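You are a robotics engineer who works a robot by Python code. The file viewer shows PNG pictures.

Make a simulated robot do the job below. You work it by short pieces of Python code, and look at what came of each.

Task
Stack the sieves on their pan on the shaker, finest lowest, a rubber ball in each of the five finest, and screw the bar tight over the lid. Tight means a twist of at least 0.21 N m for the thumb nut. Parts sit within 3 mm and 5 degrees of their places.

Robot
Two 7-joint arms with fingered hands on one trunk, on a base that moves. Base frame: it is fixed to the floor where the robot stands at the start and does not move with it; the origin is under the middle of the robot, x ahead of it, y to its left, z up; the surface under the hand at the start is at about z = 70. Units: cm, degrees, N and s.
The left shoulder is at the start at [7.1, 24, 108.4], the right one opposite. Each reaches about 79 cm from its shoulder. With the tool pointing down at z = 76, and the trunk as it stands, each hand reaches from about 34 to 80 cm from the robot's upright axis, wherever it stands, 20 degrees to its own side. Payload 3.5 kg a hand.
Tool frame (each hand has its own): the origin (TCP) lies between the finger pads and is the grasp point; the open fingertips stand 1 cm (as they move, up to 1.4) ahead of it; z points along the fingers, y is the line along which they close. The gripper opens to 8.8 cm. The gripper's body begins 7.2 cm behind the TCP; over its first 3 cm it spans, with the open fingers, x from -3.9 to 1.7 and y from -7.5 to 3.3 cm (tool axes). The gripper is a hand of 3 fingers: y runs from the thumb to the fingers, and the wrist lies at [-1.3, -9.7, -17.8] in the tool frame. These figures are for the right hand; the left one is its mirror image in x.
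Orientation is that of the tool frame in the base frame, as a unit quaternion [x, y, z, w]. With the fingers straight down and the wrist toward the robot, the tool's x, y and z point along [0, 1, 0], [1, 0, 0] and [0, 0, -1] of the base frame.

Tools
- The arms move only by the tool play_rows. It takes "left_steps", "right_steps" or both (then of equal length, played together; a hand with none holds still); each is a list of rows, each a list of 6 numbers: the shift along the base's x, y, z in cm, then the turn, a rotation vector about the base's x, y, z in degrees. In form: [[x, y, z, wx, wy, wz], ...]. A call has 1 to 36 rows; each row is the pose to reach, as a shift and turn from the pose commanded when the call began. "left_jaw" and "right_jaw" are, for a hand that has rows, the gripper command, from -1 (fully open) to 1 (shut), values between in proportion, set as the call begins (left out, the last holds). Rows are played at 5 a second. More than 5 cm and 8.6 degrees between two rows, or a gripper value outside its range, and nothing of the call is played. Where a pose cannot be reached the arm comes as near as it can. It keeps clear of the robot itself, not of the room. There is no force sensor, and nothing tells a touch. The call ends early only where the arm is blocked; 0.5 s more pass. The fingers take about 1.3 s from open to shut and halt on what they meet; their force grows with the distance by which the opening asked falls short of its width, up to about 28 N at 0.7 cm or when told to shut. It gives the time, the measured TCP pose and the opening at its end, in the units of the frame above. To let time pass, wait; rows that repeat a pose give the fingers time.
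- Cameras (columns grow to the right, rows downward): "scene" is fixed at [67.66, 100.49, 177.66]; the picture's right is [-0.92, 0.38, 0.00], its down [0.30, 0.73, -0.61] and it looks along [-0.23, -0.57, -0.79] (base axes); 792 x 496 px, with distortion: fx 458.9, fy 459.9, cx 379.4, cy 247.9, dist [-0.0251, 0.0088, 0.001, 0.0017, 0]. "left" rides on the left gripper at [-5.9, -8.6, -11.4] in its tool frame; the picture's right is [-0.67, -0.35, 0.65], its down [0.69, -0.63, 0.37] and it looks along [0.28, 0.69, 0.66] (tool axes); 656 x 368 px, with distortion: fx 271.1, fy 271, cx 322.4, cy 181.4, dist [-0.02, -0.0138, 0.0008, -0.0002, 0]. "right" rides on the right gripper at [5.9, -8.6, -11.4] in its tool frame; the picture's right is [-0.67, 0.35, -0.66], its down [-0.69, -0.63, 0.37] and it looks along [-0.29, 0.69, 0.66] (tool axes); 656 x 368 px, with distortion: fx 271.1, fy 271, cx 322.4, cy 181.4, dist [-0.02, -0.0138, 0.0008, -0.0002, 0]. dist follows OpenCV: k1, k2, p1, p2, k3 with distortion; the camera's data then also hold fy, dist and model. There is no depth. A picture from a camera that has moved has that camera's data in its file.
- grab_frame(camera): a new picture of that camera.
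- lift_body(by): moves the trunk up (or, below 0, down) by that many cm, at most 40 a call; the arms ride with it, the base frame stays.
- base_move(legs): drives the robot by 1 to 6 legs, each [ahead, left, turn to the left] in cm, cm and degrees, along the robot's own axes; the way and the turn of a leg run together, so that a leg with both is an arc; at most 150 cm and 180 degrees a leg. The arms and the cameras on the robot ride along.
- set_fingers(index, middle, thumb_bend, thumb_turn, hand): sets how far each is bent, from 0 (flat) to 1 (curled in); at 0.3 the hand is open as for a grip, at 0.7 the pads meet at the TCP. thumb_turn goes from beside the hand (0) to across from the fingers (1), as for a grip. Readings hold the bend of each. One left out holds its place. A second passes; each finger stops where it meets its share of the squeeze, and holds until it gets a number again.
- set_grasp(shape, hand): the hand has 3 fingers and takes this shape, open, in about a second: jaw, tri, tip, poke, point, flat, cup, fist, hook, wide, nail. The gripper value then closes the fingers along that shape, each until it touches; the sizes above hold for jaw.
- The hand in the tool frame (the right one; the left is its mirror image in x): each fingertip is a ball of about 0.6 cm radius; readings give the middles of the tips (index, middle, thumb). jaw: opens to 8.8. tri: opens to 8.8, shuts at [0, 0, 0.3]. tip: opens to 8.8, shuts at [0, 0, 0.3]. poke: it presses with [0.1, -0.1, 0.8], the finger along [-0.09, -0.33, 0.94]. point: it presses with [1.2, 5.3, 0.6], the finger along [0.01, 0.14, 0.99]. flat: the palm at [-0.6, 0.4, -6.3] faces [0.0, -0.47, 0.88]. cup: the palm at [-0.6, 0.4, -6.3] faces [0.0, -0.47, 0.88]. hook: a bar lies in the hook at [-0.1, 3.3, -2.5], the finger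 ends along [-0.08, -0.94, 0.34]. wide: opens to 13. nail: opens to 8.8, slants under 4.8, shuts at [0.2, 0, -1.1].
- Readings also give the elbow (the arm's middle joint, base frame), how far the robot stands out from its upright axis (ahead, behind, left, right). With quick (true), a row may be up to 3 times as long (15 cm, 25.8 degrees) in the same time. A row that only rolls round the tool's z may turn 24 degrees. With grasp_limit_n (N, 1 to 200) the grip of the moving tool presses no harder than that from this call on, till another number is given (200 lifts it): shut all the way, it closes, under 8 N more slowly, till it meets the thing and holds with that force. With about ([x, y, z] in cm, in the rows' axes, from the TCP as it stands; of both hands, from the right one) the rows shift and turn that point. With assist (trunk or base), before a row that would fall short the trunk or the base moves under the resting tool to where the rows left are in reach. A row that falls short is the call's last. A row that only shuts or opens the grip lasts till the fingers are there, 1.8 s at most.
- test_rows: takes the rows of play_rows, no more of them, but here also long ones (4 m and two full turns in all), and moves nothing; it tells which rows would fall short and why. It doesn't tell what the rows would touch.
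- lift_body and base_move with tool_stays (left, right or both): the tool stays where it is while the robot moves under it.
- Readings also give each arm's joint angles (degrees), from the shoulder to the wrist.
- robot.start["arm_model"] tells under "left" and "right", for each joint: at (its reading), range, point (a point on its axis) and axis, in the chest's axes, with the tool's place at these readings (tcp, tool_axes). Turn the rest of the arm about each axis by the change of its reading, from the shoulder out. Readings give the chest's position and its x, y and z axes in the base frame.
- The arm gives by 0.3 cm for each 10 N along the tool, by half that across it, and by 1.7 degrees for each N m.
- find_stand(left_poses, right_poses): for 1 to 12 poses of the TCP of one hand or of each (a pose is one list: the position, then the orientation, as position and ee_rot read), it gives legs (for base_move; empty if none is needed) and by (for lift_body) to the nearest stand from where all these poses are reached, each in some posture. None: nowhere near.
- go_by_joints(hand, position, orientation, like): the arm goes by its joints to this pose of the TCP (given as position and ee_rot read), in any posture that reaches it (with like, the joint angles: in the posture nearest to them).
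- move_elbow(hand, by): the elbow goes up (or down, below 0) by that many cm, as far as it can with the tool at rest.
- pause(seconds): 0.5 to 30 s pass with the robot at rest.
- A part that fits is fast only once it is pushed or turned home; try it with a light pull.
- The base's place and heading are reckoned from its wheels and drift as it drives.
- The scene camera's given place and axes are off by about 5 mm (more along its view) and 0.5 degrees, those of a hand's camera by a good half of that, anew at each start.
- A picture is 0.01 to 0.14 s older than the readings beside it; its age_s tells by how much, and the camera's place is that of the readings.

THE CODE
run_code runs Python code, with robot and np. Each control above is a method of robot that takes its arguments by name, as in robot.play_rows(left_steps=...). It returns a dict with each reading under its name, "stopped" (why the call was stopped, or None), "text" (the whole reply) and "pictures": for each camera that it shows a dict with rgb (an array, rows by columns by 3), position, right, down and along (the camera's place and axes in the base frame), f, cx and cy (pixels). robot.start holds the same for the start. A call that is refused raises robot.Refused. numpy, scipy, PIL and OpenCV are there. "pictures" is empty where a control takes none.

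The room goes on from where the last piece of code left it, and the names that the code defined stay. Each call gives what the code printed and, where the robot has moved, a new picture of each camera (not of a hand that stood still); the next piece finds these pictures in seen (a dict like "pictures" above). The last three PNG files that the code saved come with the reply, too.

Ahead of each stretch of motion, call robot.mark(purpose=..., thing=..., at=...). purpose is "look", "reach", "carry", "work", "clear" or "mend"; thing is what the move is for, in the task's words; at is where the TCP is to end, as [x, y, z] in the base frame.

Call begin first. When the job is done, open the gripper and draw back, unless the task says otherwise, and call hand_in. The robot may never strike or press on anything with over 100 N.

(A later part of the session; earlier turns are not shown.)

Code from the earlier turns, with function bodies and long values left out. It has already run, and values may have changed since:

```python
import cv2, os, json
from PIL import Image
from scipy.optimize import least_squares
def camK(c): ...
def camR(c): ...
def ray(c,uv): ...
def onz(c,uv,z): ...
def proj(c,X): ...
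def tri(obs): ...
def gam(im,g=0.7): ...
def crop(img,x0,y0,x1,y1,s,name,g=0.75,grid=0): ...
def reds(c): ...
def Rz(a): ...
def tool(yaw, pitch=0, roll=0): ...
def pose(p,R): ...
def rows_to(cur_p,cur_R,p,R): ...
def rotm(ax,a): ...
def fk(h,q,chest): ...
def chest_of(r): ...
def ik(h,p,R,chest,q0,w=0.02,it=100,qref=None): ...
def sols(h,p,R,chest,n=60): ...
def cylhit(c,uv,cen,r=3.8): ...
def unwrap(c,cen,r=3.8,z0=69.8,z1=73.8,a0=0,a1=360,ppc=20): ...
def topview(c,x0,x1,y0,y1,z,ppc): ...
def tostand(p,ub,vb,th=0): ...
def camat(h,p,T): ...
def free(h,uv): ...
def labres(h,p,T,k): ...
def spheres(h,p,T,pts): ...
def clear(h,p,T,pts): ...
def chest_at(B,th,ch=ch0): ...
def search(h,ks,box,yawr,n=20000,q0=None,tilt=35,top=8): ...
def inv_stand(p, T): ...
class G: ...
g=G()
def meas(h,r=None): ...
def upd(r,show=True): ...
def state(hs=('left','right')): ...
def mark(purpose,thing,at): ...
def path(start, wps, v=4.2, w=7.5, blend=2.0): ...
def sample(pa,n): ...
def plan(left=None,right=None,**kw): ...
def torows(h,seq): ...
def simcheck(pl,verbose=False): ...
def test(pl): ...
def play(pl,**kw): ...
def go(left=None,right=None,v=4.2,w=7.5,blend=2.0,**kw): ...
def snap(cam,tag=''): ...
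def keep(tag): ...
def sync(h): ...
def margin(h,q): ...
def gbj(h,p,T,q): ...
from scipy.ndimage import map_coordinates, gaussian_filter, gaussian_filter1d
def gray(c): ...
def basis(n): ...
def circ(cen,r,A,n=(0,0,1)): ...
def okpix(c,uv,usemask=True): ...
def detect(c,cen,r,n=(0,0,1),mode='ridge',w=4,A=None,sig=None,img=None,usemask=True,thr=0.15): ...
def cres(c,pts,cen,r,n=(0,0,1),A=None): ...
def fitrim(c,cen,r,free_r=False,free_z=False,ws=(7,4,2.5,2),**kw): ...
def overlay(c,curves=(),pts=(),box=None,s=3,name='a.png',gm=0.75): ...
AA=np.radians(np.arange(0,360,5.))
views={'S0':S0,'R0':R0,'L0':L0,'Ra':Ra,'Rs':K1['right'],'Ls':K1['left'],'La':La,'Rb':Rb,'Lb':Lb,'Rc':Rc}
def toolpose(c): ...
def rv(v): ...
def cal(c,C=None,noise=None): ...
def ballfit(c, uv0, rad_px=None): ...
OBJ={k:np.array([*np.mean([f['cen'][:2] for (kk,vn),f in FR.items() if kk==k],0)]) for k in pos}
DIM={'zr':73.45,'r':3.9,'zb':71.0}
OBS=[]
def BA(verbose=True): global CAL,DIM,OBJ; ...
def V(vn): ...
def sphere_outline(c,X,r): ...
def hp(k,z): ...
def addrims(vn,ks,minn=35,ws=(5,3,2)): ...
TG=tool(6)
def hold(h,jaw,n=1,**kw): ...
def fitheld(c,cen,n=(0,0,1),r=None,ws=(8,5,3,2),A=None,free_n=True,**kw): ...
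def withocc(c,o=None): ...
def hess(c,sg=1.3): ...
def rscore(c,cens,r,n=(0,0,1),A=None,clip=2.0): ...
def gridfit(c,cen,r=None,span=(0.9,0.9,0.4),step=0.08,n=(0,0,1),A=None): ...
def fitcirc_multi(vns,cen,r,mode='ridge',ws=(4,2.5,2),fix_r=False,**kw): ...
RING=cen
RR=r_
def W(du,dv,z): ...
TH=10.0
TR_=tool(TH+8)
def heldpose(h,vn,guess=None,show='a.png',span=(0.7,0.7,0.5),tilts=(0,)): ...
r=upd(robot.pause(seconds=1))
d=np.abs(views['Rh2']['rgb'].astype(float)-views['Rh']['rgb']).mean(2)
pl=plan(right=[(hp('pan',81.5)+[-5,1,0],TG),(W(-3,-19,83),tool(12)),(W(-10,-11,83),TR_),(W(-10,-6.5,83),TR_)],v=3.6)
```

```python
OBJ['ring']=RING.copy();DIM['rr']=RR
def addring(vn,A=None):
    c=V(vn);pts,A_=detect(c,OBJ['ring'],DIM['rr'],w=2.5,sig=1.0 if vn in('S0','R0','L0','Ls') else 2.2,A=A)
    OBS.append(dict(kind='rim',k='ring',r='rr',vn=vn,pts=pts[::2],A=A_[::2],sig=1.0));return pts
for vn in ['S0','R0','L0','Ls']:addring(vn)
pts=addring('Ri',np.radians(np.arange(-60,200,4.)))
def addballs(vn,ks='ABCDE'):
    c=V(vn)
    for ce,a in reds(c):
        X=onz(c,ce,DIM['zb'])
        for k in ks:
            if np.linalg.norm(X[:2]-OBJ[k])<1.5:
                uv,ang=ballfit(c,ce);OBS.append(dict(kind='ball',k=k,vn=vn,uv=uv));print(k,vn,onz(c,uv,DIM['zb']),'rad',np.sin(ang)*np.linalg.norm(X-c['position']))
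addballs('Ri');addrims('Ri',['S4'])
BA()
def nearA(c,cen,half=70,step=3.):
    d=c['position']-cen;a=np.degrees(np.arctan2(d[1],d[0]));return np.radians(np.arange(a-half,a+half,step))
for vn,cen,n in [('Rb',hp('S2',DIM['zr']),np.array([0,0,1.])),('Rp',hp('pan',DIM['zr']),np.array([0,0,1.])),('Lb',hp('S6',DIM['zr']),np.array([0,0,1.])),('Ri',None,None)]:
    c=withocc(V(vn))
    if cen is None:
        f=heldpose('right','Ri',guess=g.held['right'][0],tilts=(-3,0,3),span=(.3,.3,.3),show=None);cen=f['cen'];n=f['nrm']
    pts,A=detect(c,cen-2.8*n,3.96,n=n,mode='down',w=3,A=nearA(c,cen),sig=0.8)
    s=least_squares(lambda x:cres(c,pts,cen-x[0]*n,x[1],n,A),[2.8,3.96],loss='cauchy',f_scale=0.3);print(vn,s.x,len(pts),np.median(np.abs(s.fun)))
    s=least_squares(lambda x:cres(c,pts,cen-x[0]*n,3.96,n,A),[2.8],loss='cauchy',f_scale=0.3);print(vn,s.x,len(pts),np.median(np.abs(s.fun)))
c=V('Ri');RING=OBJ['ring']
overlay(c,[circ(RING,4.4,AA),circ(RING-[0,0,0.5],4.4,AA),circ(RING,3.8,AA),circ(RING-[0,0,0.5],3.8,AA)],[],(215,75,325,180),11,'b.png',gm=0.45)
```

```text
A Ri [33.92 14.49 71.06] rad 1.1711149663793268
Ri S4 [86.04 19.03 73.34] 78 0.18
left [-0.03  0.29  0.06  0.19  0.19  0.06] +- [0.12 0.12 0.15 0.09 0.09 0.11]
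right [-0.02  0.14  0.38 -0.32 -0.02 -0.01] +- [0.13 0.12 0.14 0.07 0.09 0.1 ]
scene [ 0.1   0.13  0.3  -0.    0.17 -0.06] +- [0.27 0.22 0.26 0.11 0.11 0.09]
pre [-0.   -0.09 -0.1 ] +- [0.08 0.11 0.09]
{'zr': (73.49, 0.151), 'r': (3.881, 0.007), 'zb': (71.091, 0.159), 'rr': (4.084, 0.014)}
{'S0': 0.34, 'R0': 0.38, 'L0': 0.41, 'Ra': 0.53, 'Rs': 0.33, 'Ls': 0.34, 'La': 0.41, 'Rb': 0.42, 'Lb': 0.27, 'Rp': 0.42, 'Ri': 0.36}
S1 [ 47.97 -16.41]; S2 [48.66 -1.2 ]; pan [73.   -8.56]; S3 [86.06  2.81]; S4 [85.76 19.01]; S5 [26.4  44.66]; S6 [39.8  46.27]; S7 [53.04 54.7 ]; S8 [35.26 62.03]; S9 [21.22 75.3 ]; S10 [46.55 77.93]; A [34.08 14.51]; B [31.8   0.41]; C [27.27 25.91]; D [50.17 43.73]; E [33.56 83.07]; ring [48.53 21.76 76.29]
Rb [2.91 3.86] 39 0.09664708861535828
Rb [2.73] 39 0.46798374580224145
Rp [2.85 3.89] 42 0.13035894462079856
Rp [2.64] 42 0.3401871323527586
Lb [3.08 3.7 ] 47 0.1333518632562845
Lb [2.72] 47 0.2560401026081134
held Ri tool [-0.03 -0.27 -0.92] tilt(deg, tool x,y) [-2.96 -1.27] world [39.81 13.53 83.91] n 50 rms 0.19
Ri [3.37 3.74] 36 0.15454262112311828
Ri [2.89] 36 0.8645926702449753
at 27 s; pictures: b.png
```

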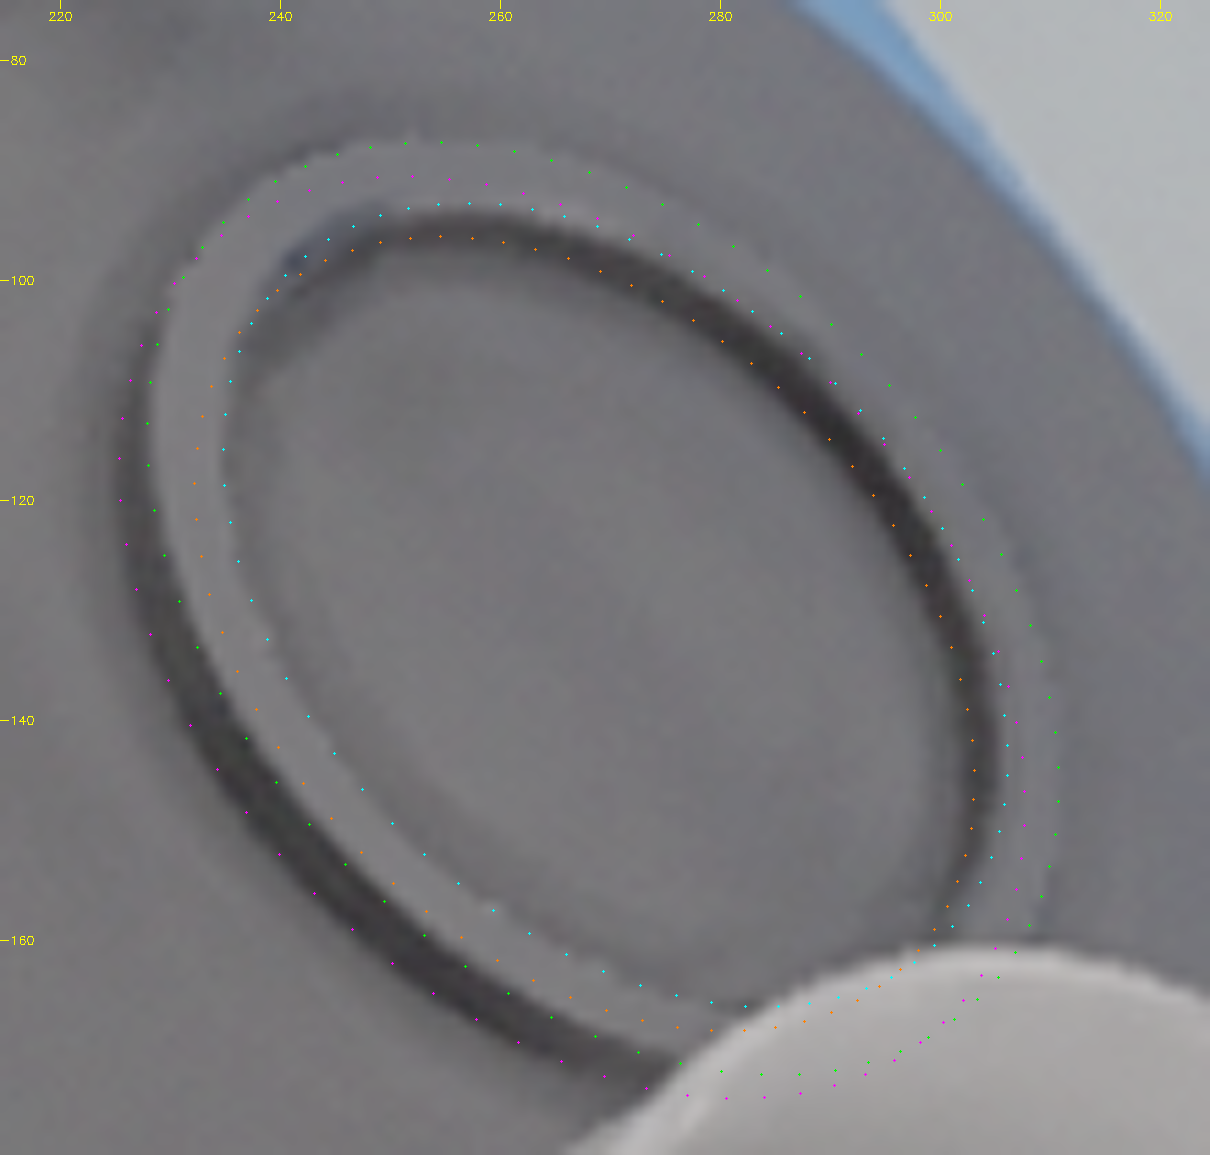

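```python
def stretch(c,box,s,lo=None,hi=None):
    x0,y0,x1,y1=box;im=c['rgb'][y0:y1,x0:x1].astype(float)
    lo=np.percentile(im,3) if lo is None else lo;hi=np.percentile(im,97) if hi is None else hi
    return cv2.resize(np.clip((im-lo)/(hi-lo)*255,0,255).astype(np.uint8),None,fx=s,fy=s,interpolation=cv2.INTER_CUBIC)
Image.fromarray(stretch(views['Ri'],(215,155,305,315),8,50,130)).save('a.png')
Image.fromarray(np.hstack([stretch(views['Rb'],(15,90,115,220),8,55,110)[:1040],stretch(views['Rg'],(230,0,330,130),8,50,110)])).save('b.png')
Image.fromarray(np.hstack([stretch(views['La'],(355,155,435,245),9,90,150),stretch(views['La'],(545,0,645,90),9,70,150)])).save('c.png')
```

```text
at 27 s; pictures: a.png, b.png, c.png
```

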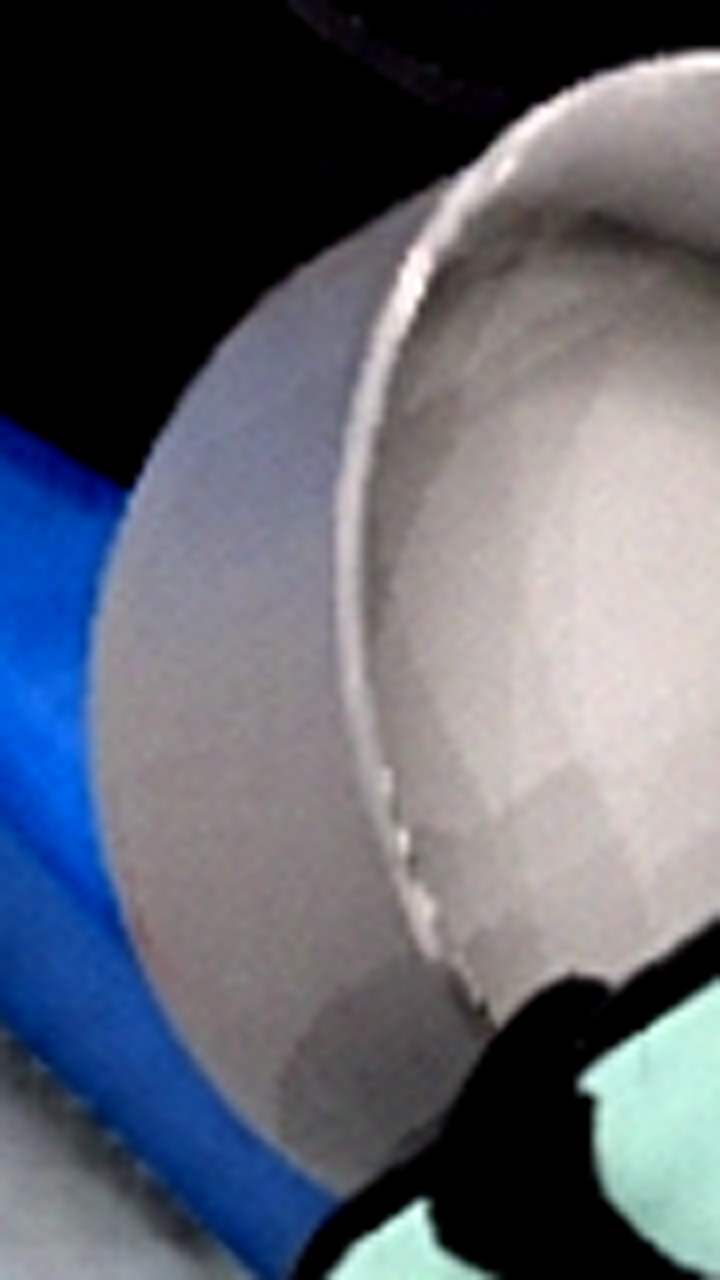

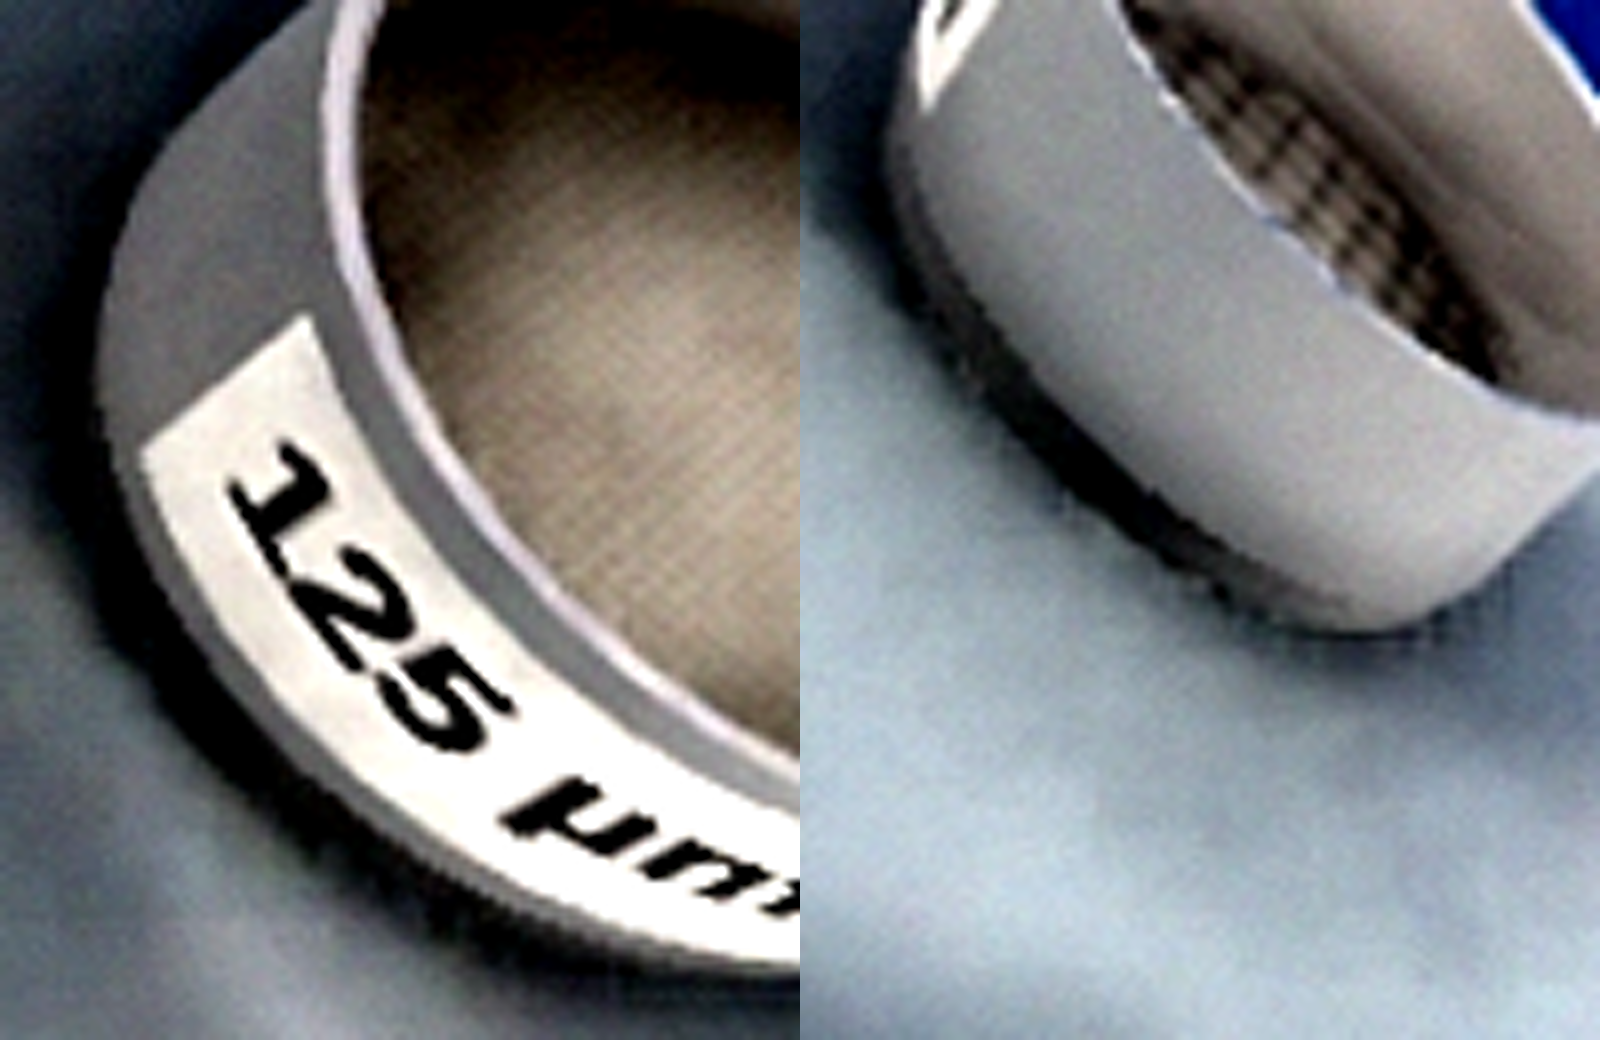

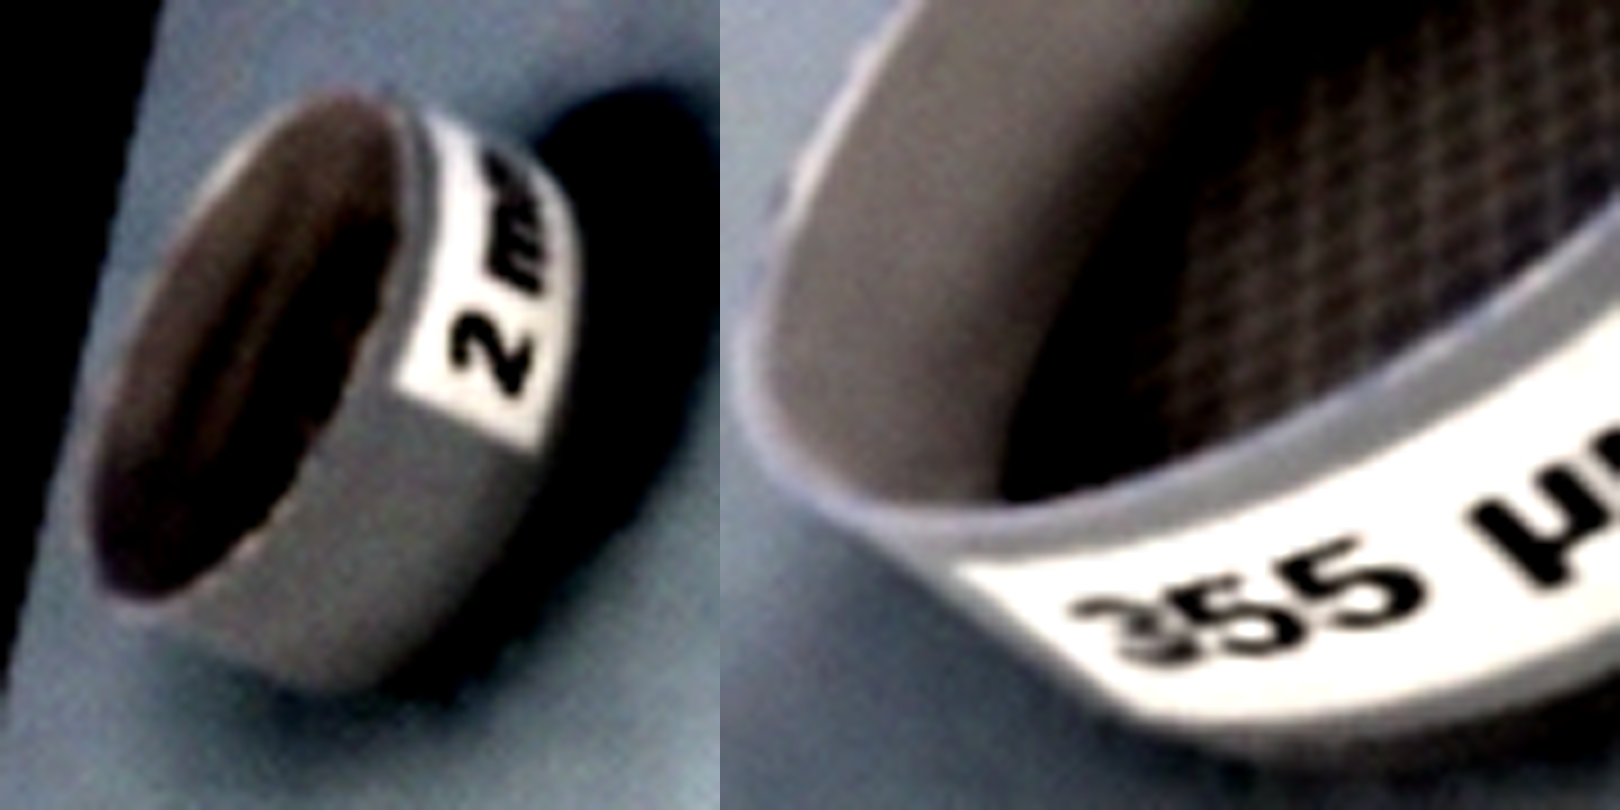

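```python
def level(h,T0):
    loc,nl=g.held[h];n=T0@nl;ax=np.cross(n,[0,0,1]);s=np.linalg.norm(ax)
    return (rv(ax/s*np.degrees(np.arcsin(s))) if s>1e-6 else np.eye(3))@T0
def placepose(h,target,T0):
    T=level(h,T0);return np.array(target)-T@g.held[h][0],T
RING=OBJ['ring'];SH=np.array([RING[0],RING[1],0])
ZP=RING[2]-0.5+(DIM['zr']-70.0)
p,T=placepose('right',W(0,0,ZP+2.2),TR_);print(p,ZP)
pl=plan(right=[(W(-8,-1.5,82.5),None),(W(-3,0,82),T),(p,T,2.0)],v=3);simcheck(pl)
if test(pl):
    play(pl);state(['right']);print(g.last['right_fingertips'])
    views['Rj']=snap('right','over ring');f=heldpose('right','Rj',guess=g.held['right'][0],tilts=(-3,0,3),span=(.4,.4,.4),show=None)
    c=V('Rj');overlay(c,[circ(RING,4.4,AA),circ(RING,3.8,AA),circ(f['cen'],f['r'],AA,f['nrm']),circ(f['cen']-2.9*f['nrm'],3.96,AA,f['nrm'])],[],(170,140,400,368),5,'a.png',gm=0.5)
```

```text
[48.77 21.82 80.56] 79.28094826080955
right rows 8 post clr 2.5@7 zmin 79.1 err 0.0 margin 9 q [  76.   31.  -70.  105.   67. -105.  112.] elb [ 41. -10.  99.]
right [48.8  21.99 80.4 ] w 7.9 q [  75.   31.  -70.  106.   67. -106.  112.] elb [ 41. -10.  99.]  err [ 0.03  0.17 -0.16] [-0.12  0.    0.07]
t 29.3 chest [2.68, 13.35, 109.41] base [-0.84, 12.51, 10.9]
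[[0.4, 4.5, 0.34], [-0.88, 4.16, 0.44], [-0.01, -4.8, 0.2]]
held Rj tool [-0.03 -0.24 -0.79] tilt(deg, tool x,y) [-5.71  0.25] world [48.57 21.84 81.27] n 48 rms 0.22
at 29 s; pictures: scene, right, a.png
```

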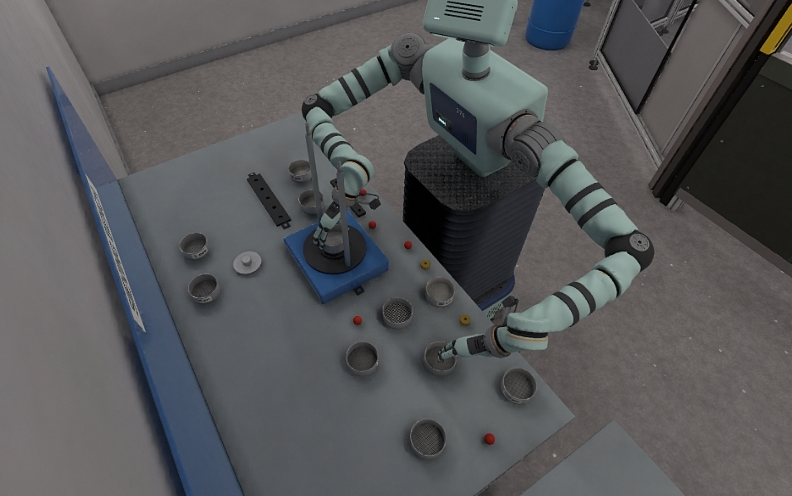

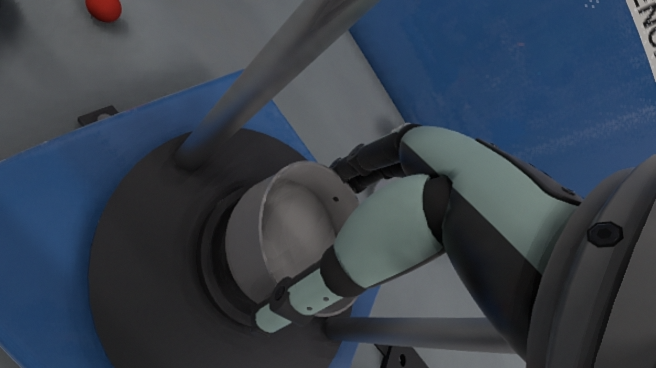

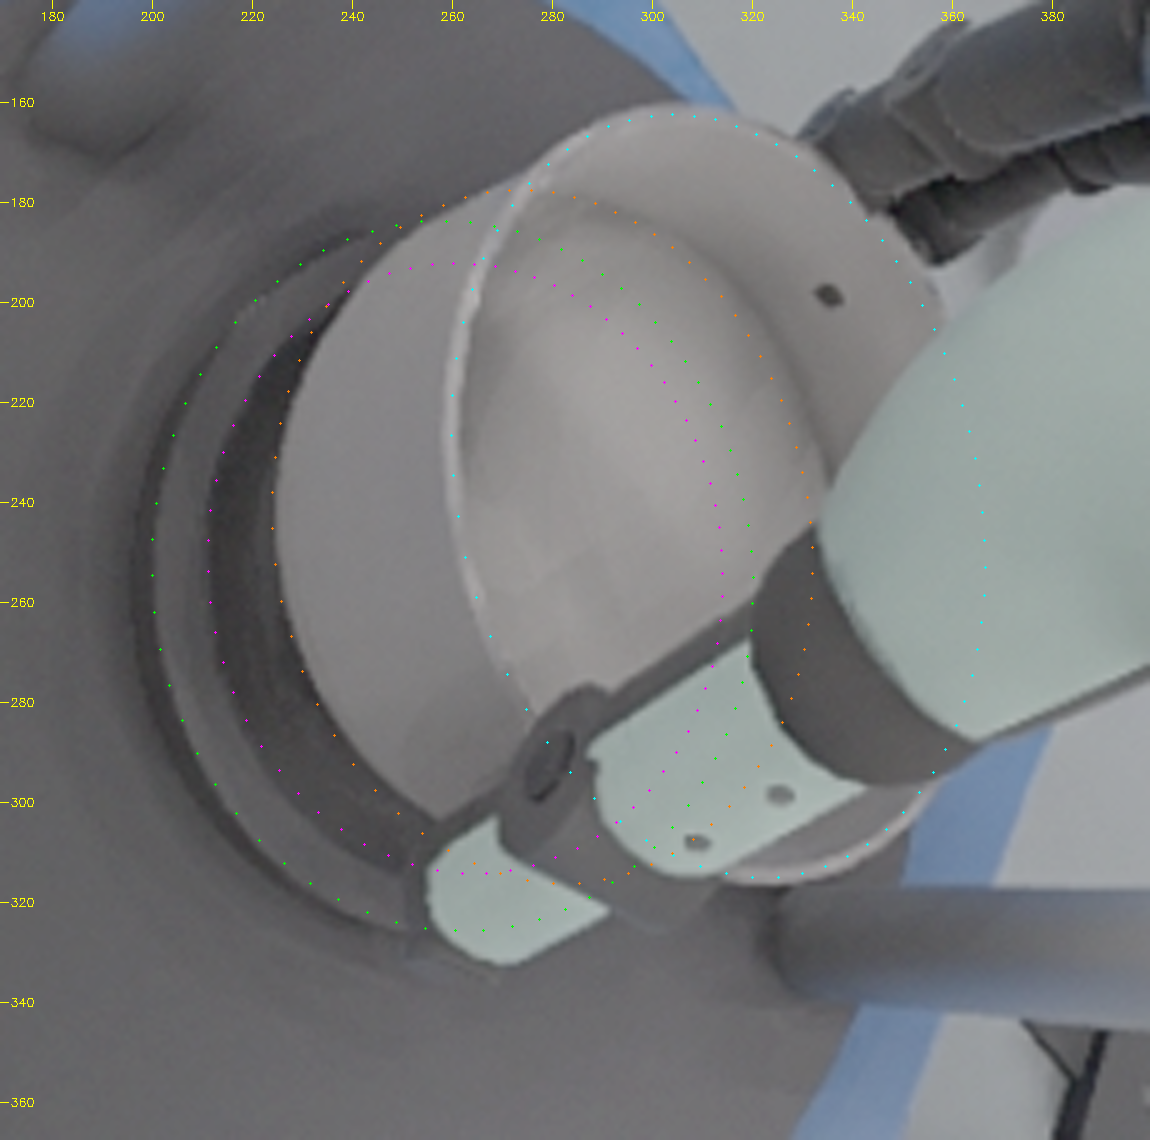

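```python
def outline(c,cen,n,H=2.9,R=3.92,half=72,w=4):
    return detect(c,cen-H*n,R,n=n,mode='edge',w=w,A=nearA(c,cen,half),sig=0.8,thr=0.5)
data={}
for vn in ['Rg','Rh2','Ri','Rj']:
    f=heldpose('right',vn,guess=[0,-0.3,-0.9],tilts=(-6,-3,0,3),span=(.4,.4,.4),show=None);c=withocc(V(vn))
    data[vn]=(c,f,outline(c,f['cen'],f['nrm']))
def jres(c,f,ob,x,H,R):
    cen=f['cen']+x[:3];n=f['nrm']+np.r_[np.radians(x[3:5]),0];n=n/np.linalg.norm(n)
    return np.r_[cres(c,f['pts'],cen,DIM['r'],n,f['A']),cres(c,ob[0],cen-H*n,R,n,ob[1])],cen,n
s=least_squares(lambda x:np.concatenate([jres(*data[vn],x[2+5*i:7+5*i],x[0],x[1])[0] for i,vn in enumerate(data)]),np.r_[2.9,3.92,np.zeros(20)],loss='cauchy',f_scale=0.3)
print(s.x[:2],np.median(np.abs(s.fun)))
for i,vn in enumerate(data):
    e,cen,n=jres(*data[vn],s.x[2+5*i:7+5*i],*s.x[:2]);p,T=data[vn][0]['tp'];print(vn,T.T@(cen-p),np.degrees((T.T@n)[:2]),cen,np.degrees(n[:2]),np.median(np.abs(e)));print(e[len(data[vn][1]['pts']):].round(1))
```

```text
held Rg tool [-0.08 -0.29 -1.08] tilt(deg, tool x,y) [ 0.33 -0.07] world [72.62 -8.64 73.46] n 45 rms 0.26
held Rh2 tool [-0.17 -0.25 -0.83] tilt(deg, tool x,y) [ 0.73 -1.06] world [72.74 -8.73 77.78] n 42 rms 0.25
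held Ri tool [-0.03 -0.27 -0.92] tilt(deg, tool x,y) [-2.96 -1.27] world [39.81 13.53 83.91] n 50 rms 0.19
held Rj tool [-0.03 -0.24 -0.79] tilt(deg, tool x,y) [-5.7   0.25] world [48.57 21.84 81.27] n 48 rms 0.22
[3.08 3.83] 0.20646629947289905
Rg [-0.08 -0.29 -1.08] [ 0.15 -0.23] [72.62 -8.64 73.46] [-0.03  0.37] 0.22021195942454316
[-2.9 -2.4 -2.2 -1.9 -1.8 -1.6 -1.5 -1.3 -1.2 -1.  -0.9 -0.8 -0.8 -0.8 -0.7 -0.6 -0.5 -0.5 -0.  -0.1  0.8  0.7  0.5  0.8  0.7  0.7  0.7  0.9  1.
  0.8  1.1  0.7 -0.1  0.1  0.2  0.2]
Rh2 [-0.15 -0.28 -0.81] [-0.78 -0.68] [72.71 -8.7  77.76] [-0.31 -0.61] 0.2505053127809074
[-1.9 -1.6 -1.2 -1.1 -1.3 -1.  -0.8 -0.3 -0.2 -0.   0.2  0.1 -0.1 -0.1 -0.1  0.1  0.4  4.   2.6  2.2  2.   2.4  1.5  1.7 -0.7 -0.3 -0.4 -0.2 -0.
  0.3  0.3  0.8  0.9  1.1]
Ri [-0.02 -0.28 -0.91] [-3.3  -1.13] [39.8  13.53 83.9 ] [ 0.39 -3.56] 0.16934420859976293
[-0.4 -0.1  0.1  0.2  0.4  0.6  0.6  0.8  0.8  0.8  0.8  0.5  0.3  0.3  0.2 -0.1 -0.1 -0.5 -0.4 -0.6 -0.6 -0.8 -0.9 -1.  -0.9 -0.7 -0.4 -0.4 -0.4
 -0.4 -0.2 -0.   0.   0.2  0.3  0.5  0.9]
Rj [-0.04 -0.22 -0.8 ] [-5.18 -0.  ] [48.58 21.83 81.28] [ 1.89 -1.67] 0.20016198870263077
[-0.8 -0.7 -0.3 -0.1  0.1  0.4  0.5  0.8  1.1  1.2  1.1  0.7  0.6  0.5  0.5  0.1  0.  -0.1 -0.1 -0.4 -0.4 -0.4 -0.4 -0.2 -0.3 -0.2 -0.2 -0.1 -0.1
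  0.1  0.4  0.6  0.8  1.   1.3  1.5  1.8  2.1  2.2]
at 29 s; pictures: none, as the robot has not moved
```

```python
def correct(h,cen,n,target,frac=1.0):
    # command that takes measured (cen,n) of the held thing to (target, upright)
    p0,T0=g.cmd[h];ax=np.cross(n,[0,0,1]);s=np.linalg.norm(ax)
    dR=rv(ax/s*np.degrees(np.arcsin(s))*frac) if s>1e-6 else np.eye(3)
    nn=dR@n;tgt=np.array(target,float)+np.r_[3.4*nn[:2],0]
    return tgt+dR@(p0-cen),dR@T0
p,T=correct('right',cen,n,W(0,0,ZP-0.05));print(p,g.cmd['right'][0])
go(right=[(p+[0,0,1.2],T,0.6),(p,T,0.6)],w=2.5,blend=1);state(['right']);print(g.last['right_fingertips'])
views['Rk']=snap('right','seated');f=heldpose('right','Rk',guess=g.held['right'][0],tilts=(-6,-3,0,3),span=(.4,.4,.4),show=None);print(np.degrees(f['nrm'][:2]))
c=V('Rk');overlay(c,[circ(RING,4.4,AA),circ(RING,3.8,AA),circ(f['cen'],f['r'],AA,f['nrm'])],[],(170,140,400,368),5,'a.png',gm=0.5)
```

```text
[48.75 21.72 78.51] [48.77 21.82 80.56]
right [48.77 21.97 78.91] w 7.97 q [  75.   30.  -73.  104.   63. -105.  113.] elb [41. -9. 98.]  err [0.02 0.25 0.4 ] [0.27 0.13 0.13]
t 30.5 chest [2.54, 13.47, 109.28] base [-0.84, 12.51, 10.9]
[[0.49, 4.34, 0.34], [-0.9, 4.16, 0.46], [0.01, -4.87, 0.15]]
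held Rk tool [-0.02 -0.3  -0.94] tilt(deg, tool x,y) [-2.8  -1.21] world [48.38 21.83 79.75] n 53 rms 0.16
[-1.84  1.55]
at 31 s; pictures: scene, right, a.png
```

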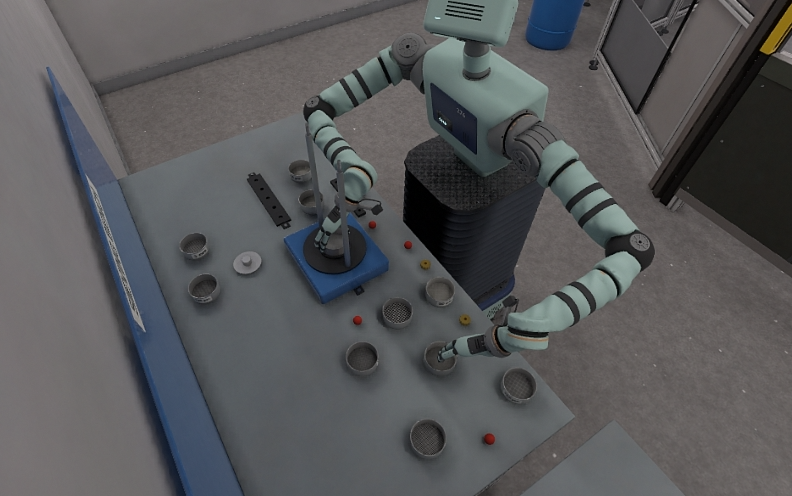

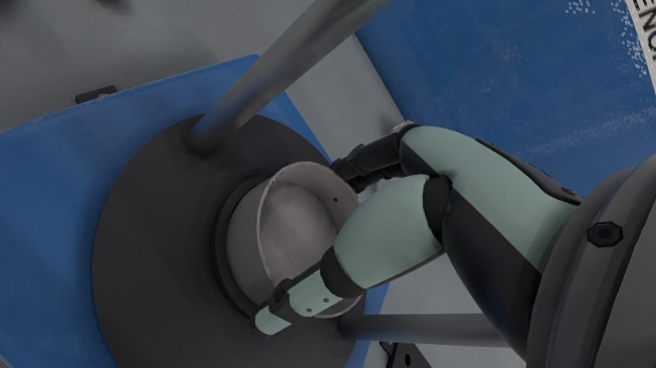

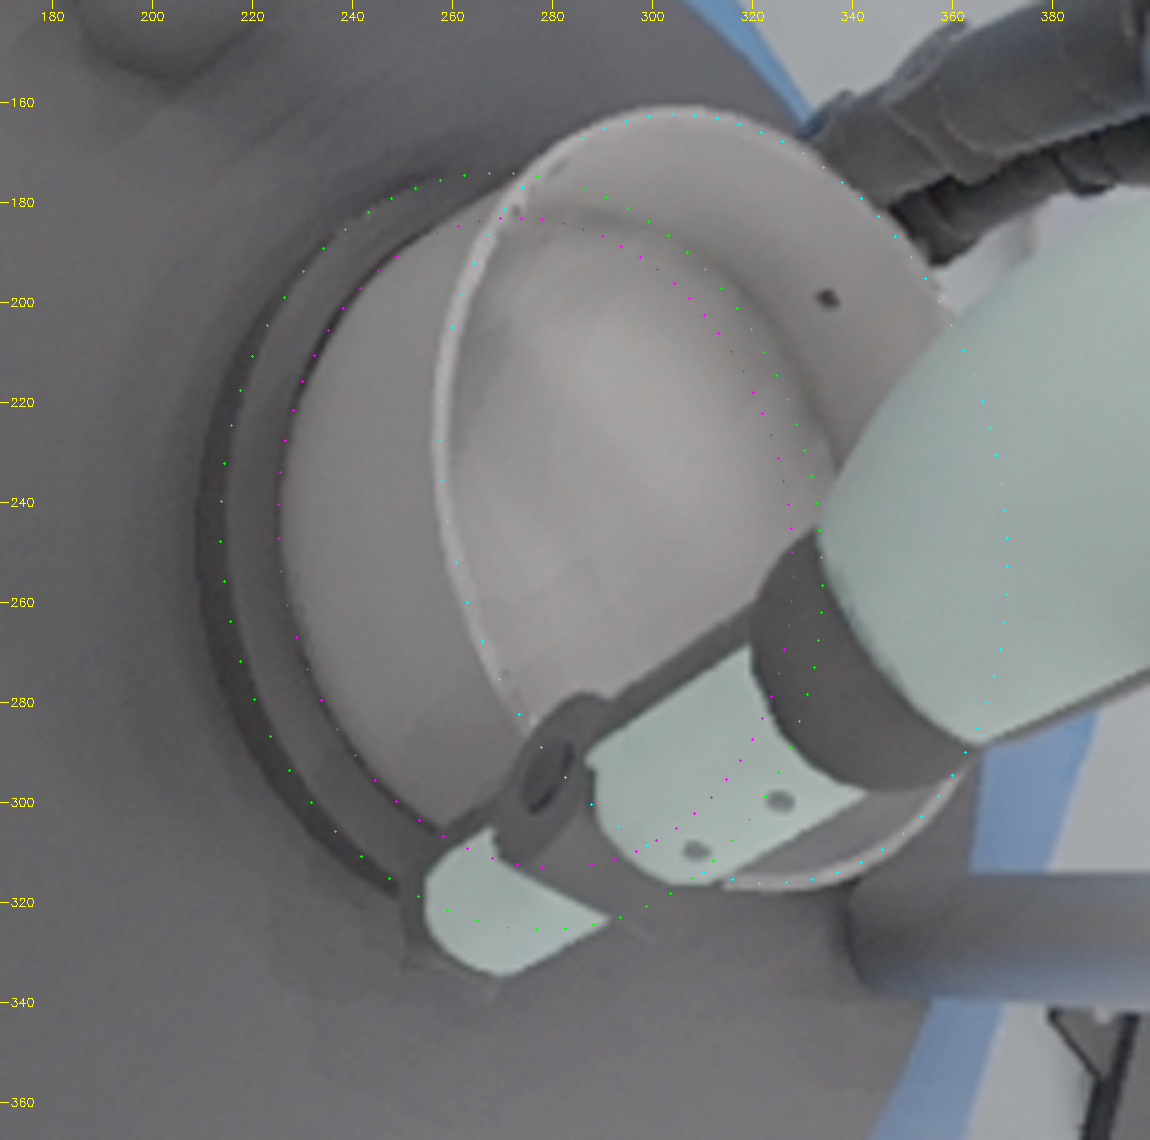

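```python
def fitring(c,half=75):
    cen=RING.copy()
    for w in (3,1.5):
        A=nearA(c,cen,half,2.)
        po,Ao=detect(c,cen,4.4,mode='down',w=w,A=A,sig=0.8,thr=0.8);pi_,Ai=detect(c,cen,3.8,mode='up',w=w,A=A,sig=0.8,thr=0.8)
        s=least_squares(lambda x:np.r_[cres(c,po,cen+np.r_[x[:2],0],x[2],A=Ao),cres(c,pi_,cen+np.r_[x[:2],0],x[3],A=Ai) if len(pi_) else [],(x[2]-4.4)*3,(x[3]-3.8)*3],[0,0,4.4,3.8],loss='cauchy',f_scale=0.3)
        cen=cen+np.r_[s.x[:2],0]
    return cen,s.x[2:],len(po),len(pi_),np.median(np.abs(s.fun))
for vn in ['Rj','Rk']: print(vn,fitring(withocc(V(vn))))
c=V('Ri');A=np.radians(np.arange(0,360,3.));nA=nearA(c,RING,75);fA=nA+np.pi
po,Ao=detect(c,RING,4.4,mode='down',w=2,A=nA,sig=0.7,thr=0.8);pi_,Ai=detect(c,RING,3.8,mode='up',w=2,A=fA,sig=0.7,thr=0.8)
s=least_squares(lambda x:np.r_[cres(c,po,RING+np.r_[x[:2],0],x[2],A=Ao),cres(c,pi_,RING+np.r_[x[:2],0],x[3],A=Ai)],[0,0,4.4,3.8],loss='cauchy',f_scale=0.3);print(s.x)
c=withocc(V('Rk'));cen,n=f['cen'],f['nrm']
overlay(c,[circ(cen-2.8*n,3.96,AA,n),circ(cen-3.5*n,3.7,AA,n)],[],(205,165,300,325),8,'a.png',gm=0.5)
Image.fromarray(np.hstack([stretch(views['Rj'],(195,165,295,325),7,20,120),stretch(views['Rk'],(195,165,295,325),7,20,120)])).save('b.png')
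sc=snap('scene');crop(sc['rgb'],305,210,365,275,16,'c.png',g=0.55)
```

```text
Rj (array([48.53, 21.66, 76.29]), array([4.43, 3.85]), 60, 7, np.float64(0.08075065623581638))
Rk (array([48.64, 21.72, 76.29]), array([4.45, 3.8 ]), 57, 0, np.float64(0.0668133786393892))
[0.02 0.02 4.36 3.69]
at 31 s; pictures: a.png, b.png, c.png
```

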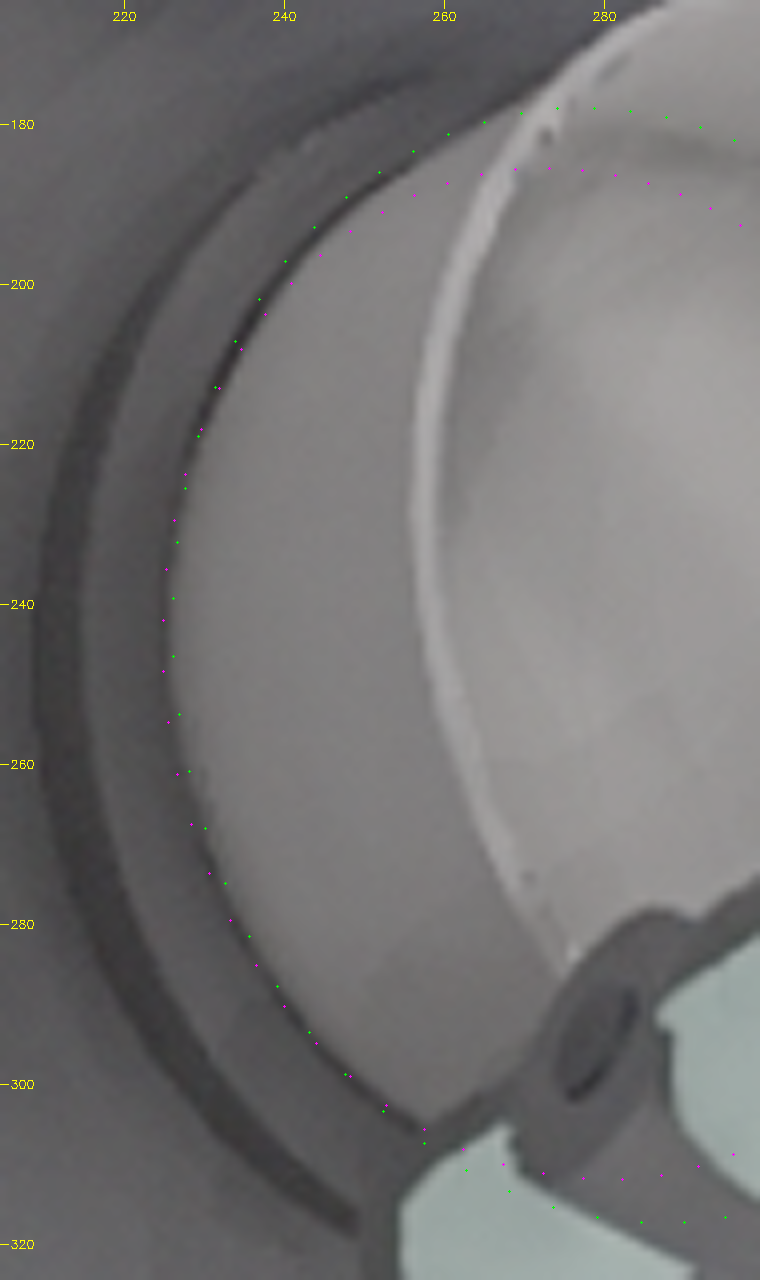

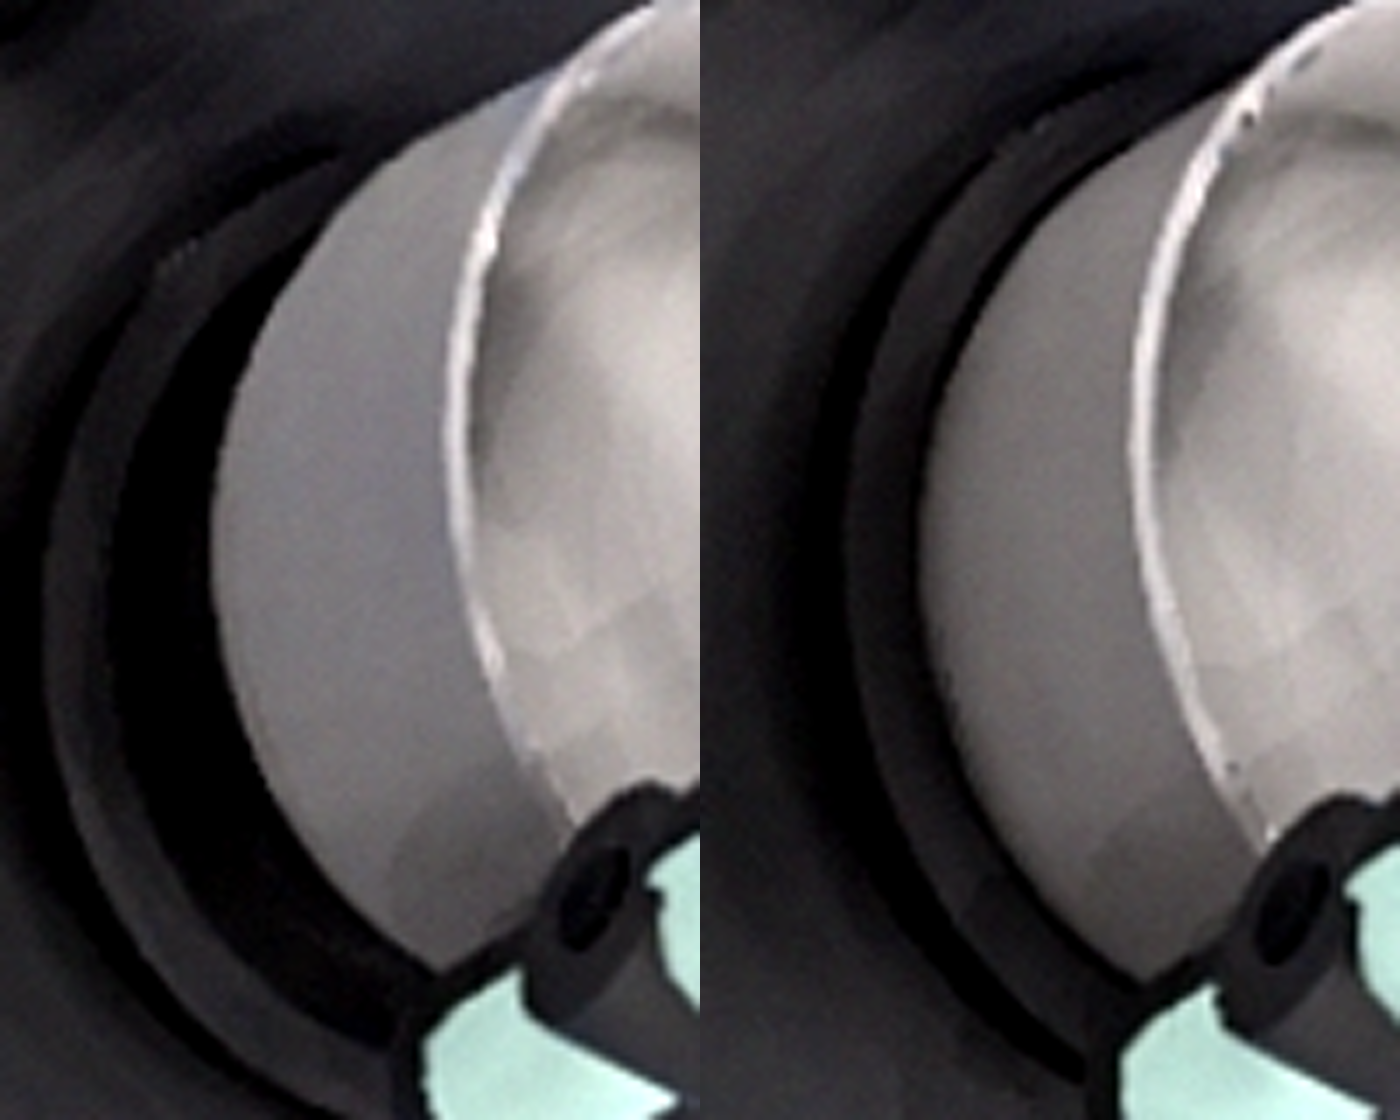

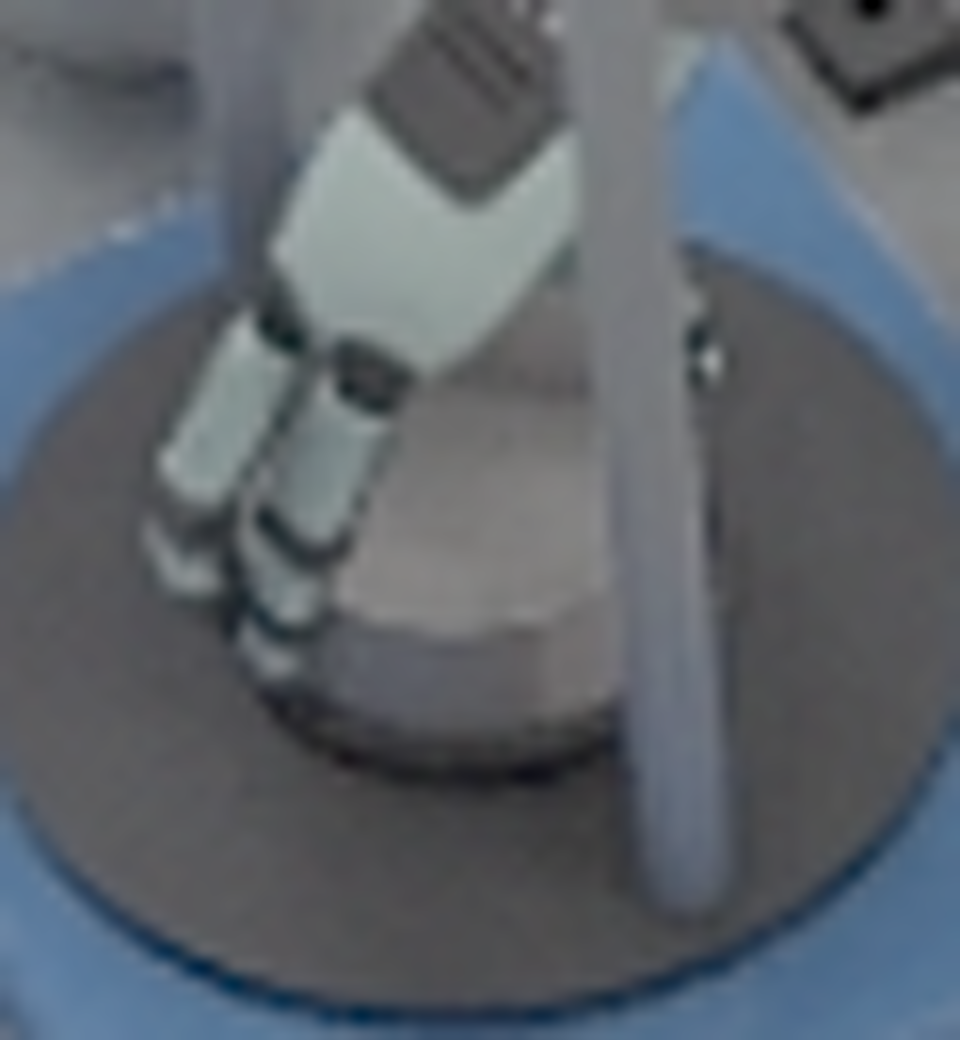

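```python
mark('clear','pan',g.cmd['right'][0]+[0,0,4])
hold('right',-0.62)
def toprim(vn,z,h=None,show='a.png',occ=None,span=(0.5,0.5,0.7),cen0=None,box=None):
    c=V(vn)
    if occ is not None:c=withocc(c,occ)
    g0,s=gridfit(c,W(0,0,z) if cen0 is None else cen0,span=span)
    f=fitheld(c,g0,ws=(3,2),A=np.radians(np.arange(0,360,3.)));f0=fitheld(c,g0,ws=(3,2),A=np.radians(np.arange(0,360,3.)),free_n=False)
    print(vn,'rim',f['cen'],'tilt',np.degrees(f['nrm'][:2]),f['n'],'%.2f'%f['rms'],'| level fit',f0['cen'],f0['n'],'%.2f'%f0['rms'])
    if show:
        uv=proj(c,circ(f['cen'],6,AA));H,W_=c['rgb'].shape[:2];b=box or (max(0,int(uv[:,0].min())),max(0,int(uv[:,1].min())),min(W_,int(uv[:,0].max())),min(H,int(uv[:,1].max())))
        overlay(c,[circ(f['cen'],f['r'],AA,f['nrm'])],[f['pts']],b,min(8,int(1100/max(b[2]-b[0],b[3]-b[1]))),show,gm=0.55)
    return f,f0
occW=np.zeros((368,656),np.uint8)
cv2.fillPoly(occW,[np.array([(236,360),(238,328),(262,316),(278,303),(290,303),(322,275),(332,256),(340,232),(362,203),(345,190),(326,165),(340,143),(400,118),(490,143),(580,190),(700,150),(700,400),(480,400),(440,275),(385,305),(355,322),(318,355),(300,368),(240,368)])],1)
views['Rl']=snap('right','released');state(['right'])
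toprim('Rl',79.5,occ=occW)
```

```text
right w 10.5 [[0.54, 5.88, -0.33], [-0.96, 5.84, -0.21], [-0.07, -5.8, -0.35]] [0.24, 0.24, 0.0, 1.0] t 32.2
right [48.6  21.71 78.49] w 10.5 q [  75.   30.  -73.  104.   63. -105.  113.] elb [ 41. -10.  99.]  err [-0.15 -0.01 -0.02] [0.27 0.13 0.06]
t 32.2 chest [2.61, 13.48, 109.36] base [-0.84, 12.51, 10.9]
Rl rim [48.35 21.68 79.49] tilt [0.21 0.6 ] 55 0.18 | level fit [48.4  21.68 79.41] 55 0.21
at 32 s; pictures: scene, right, a.png
```

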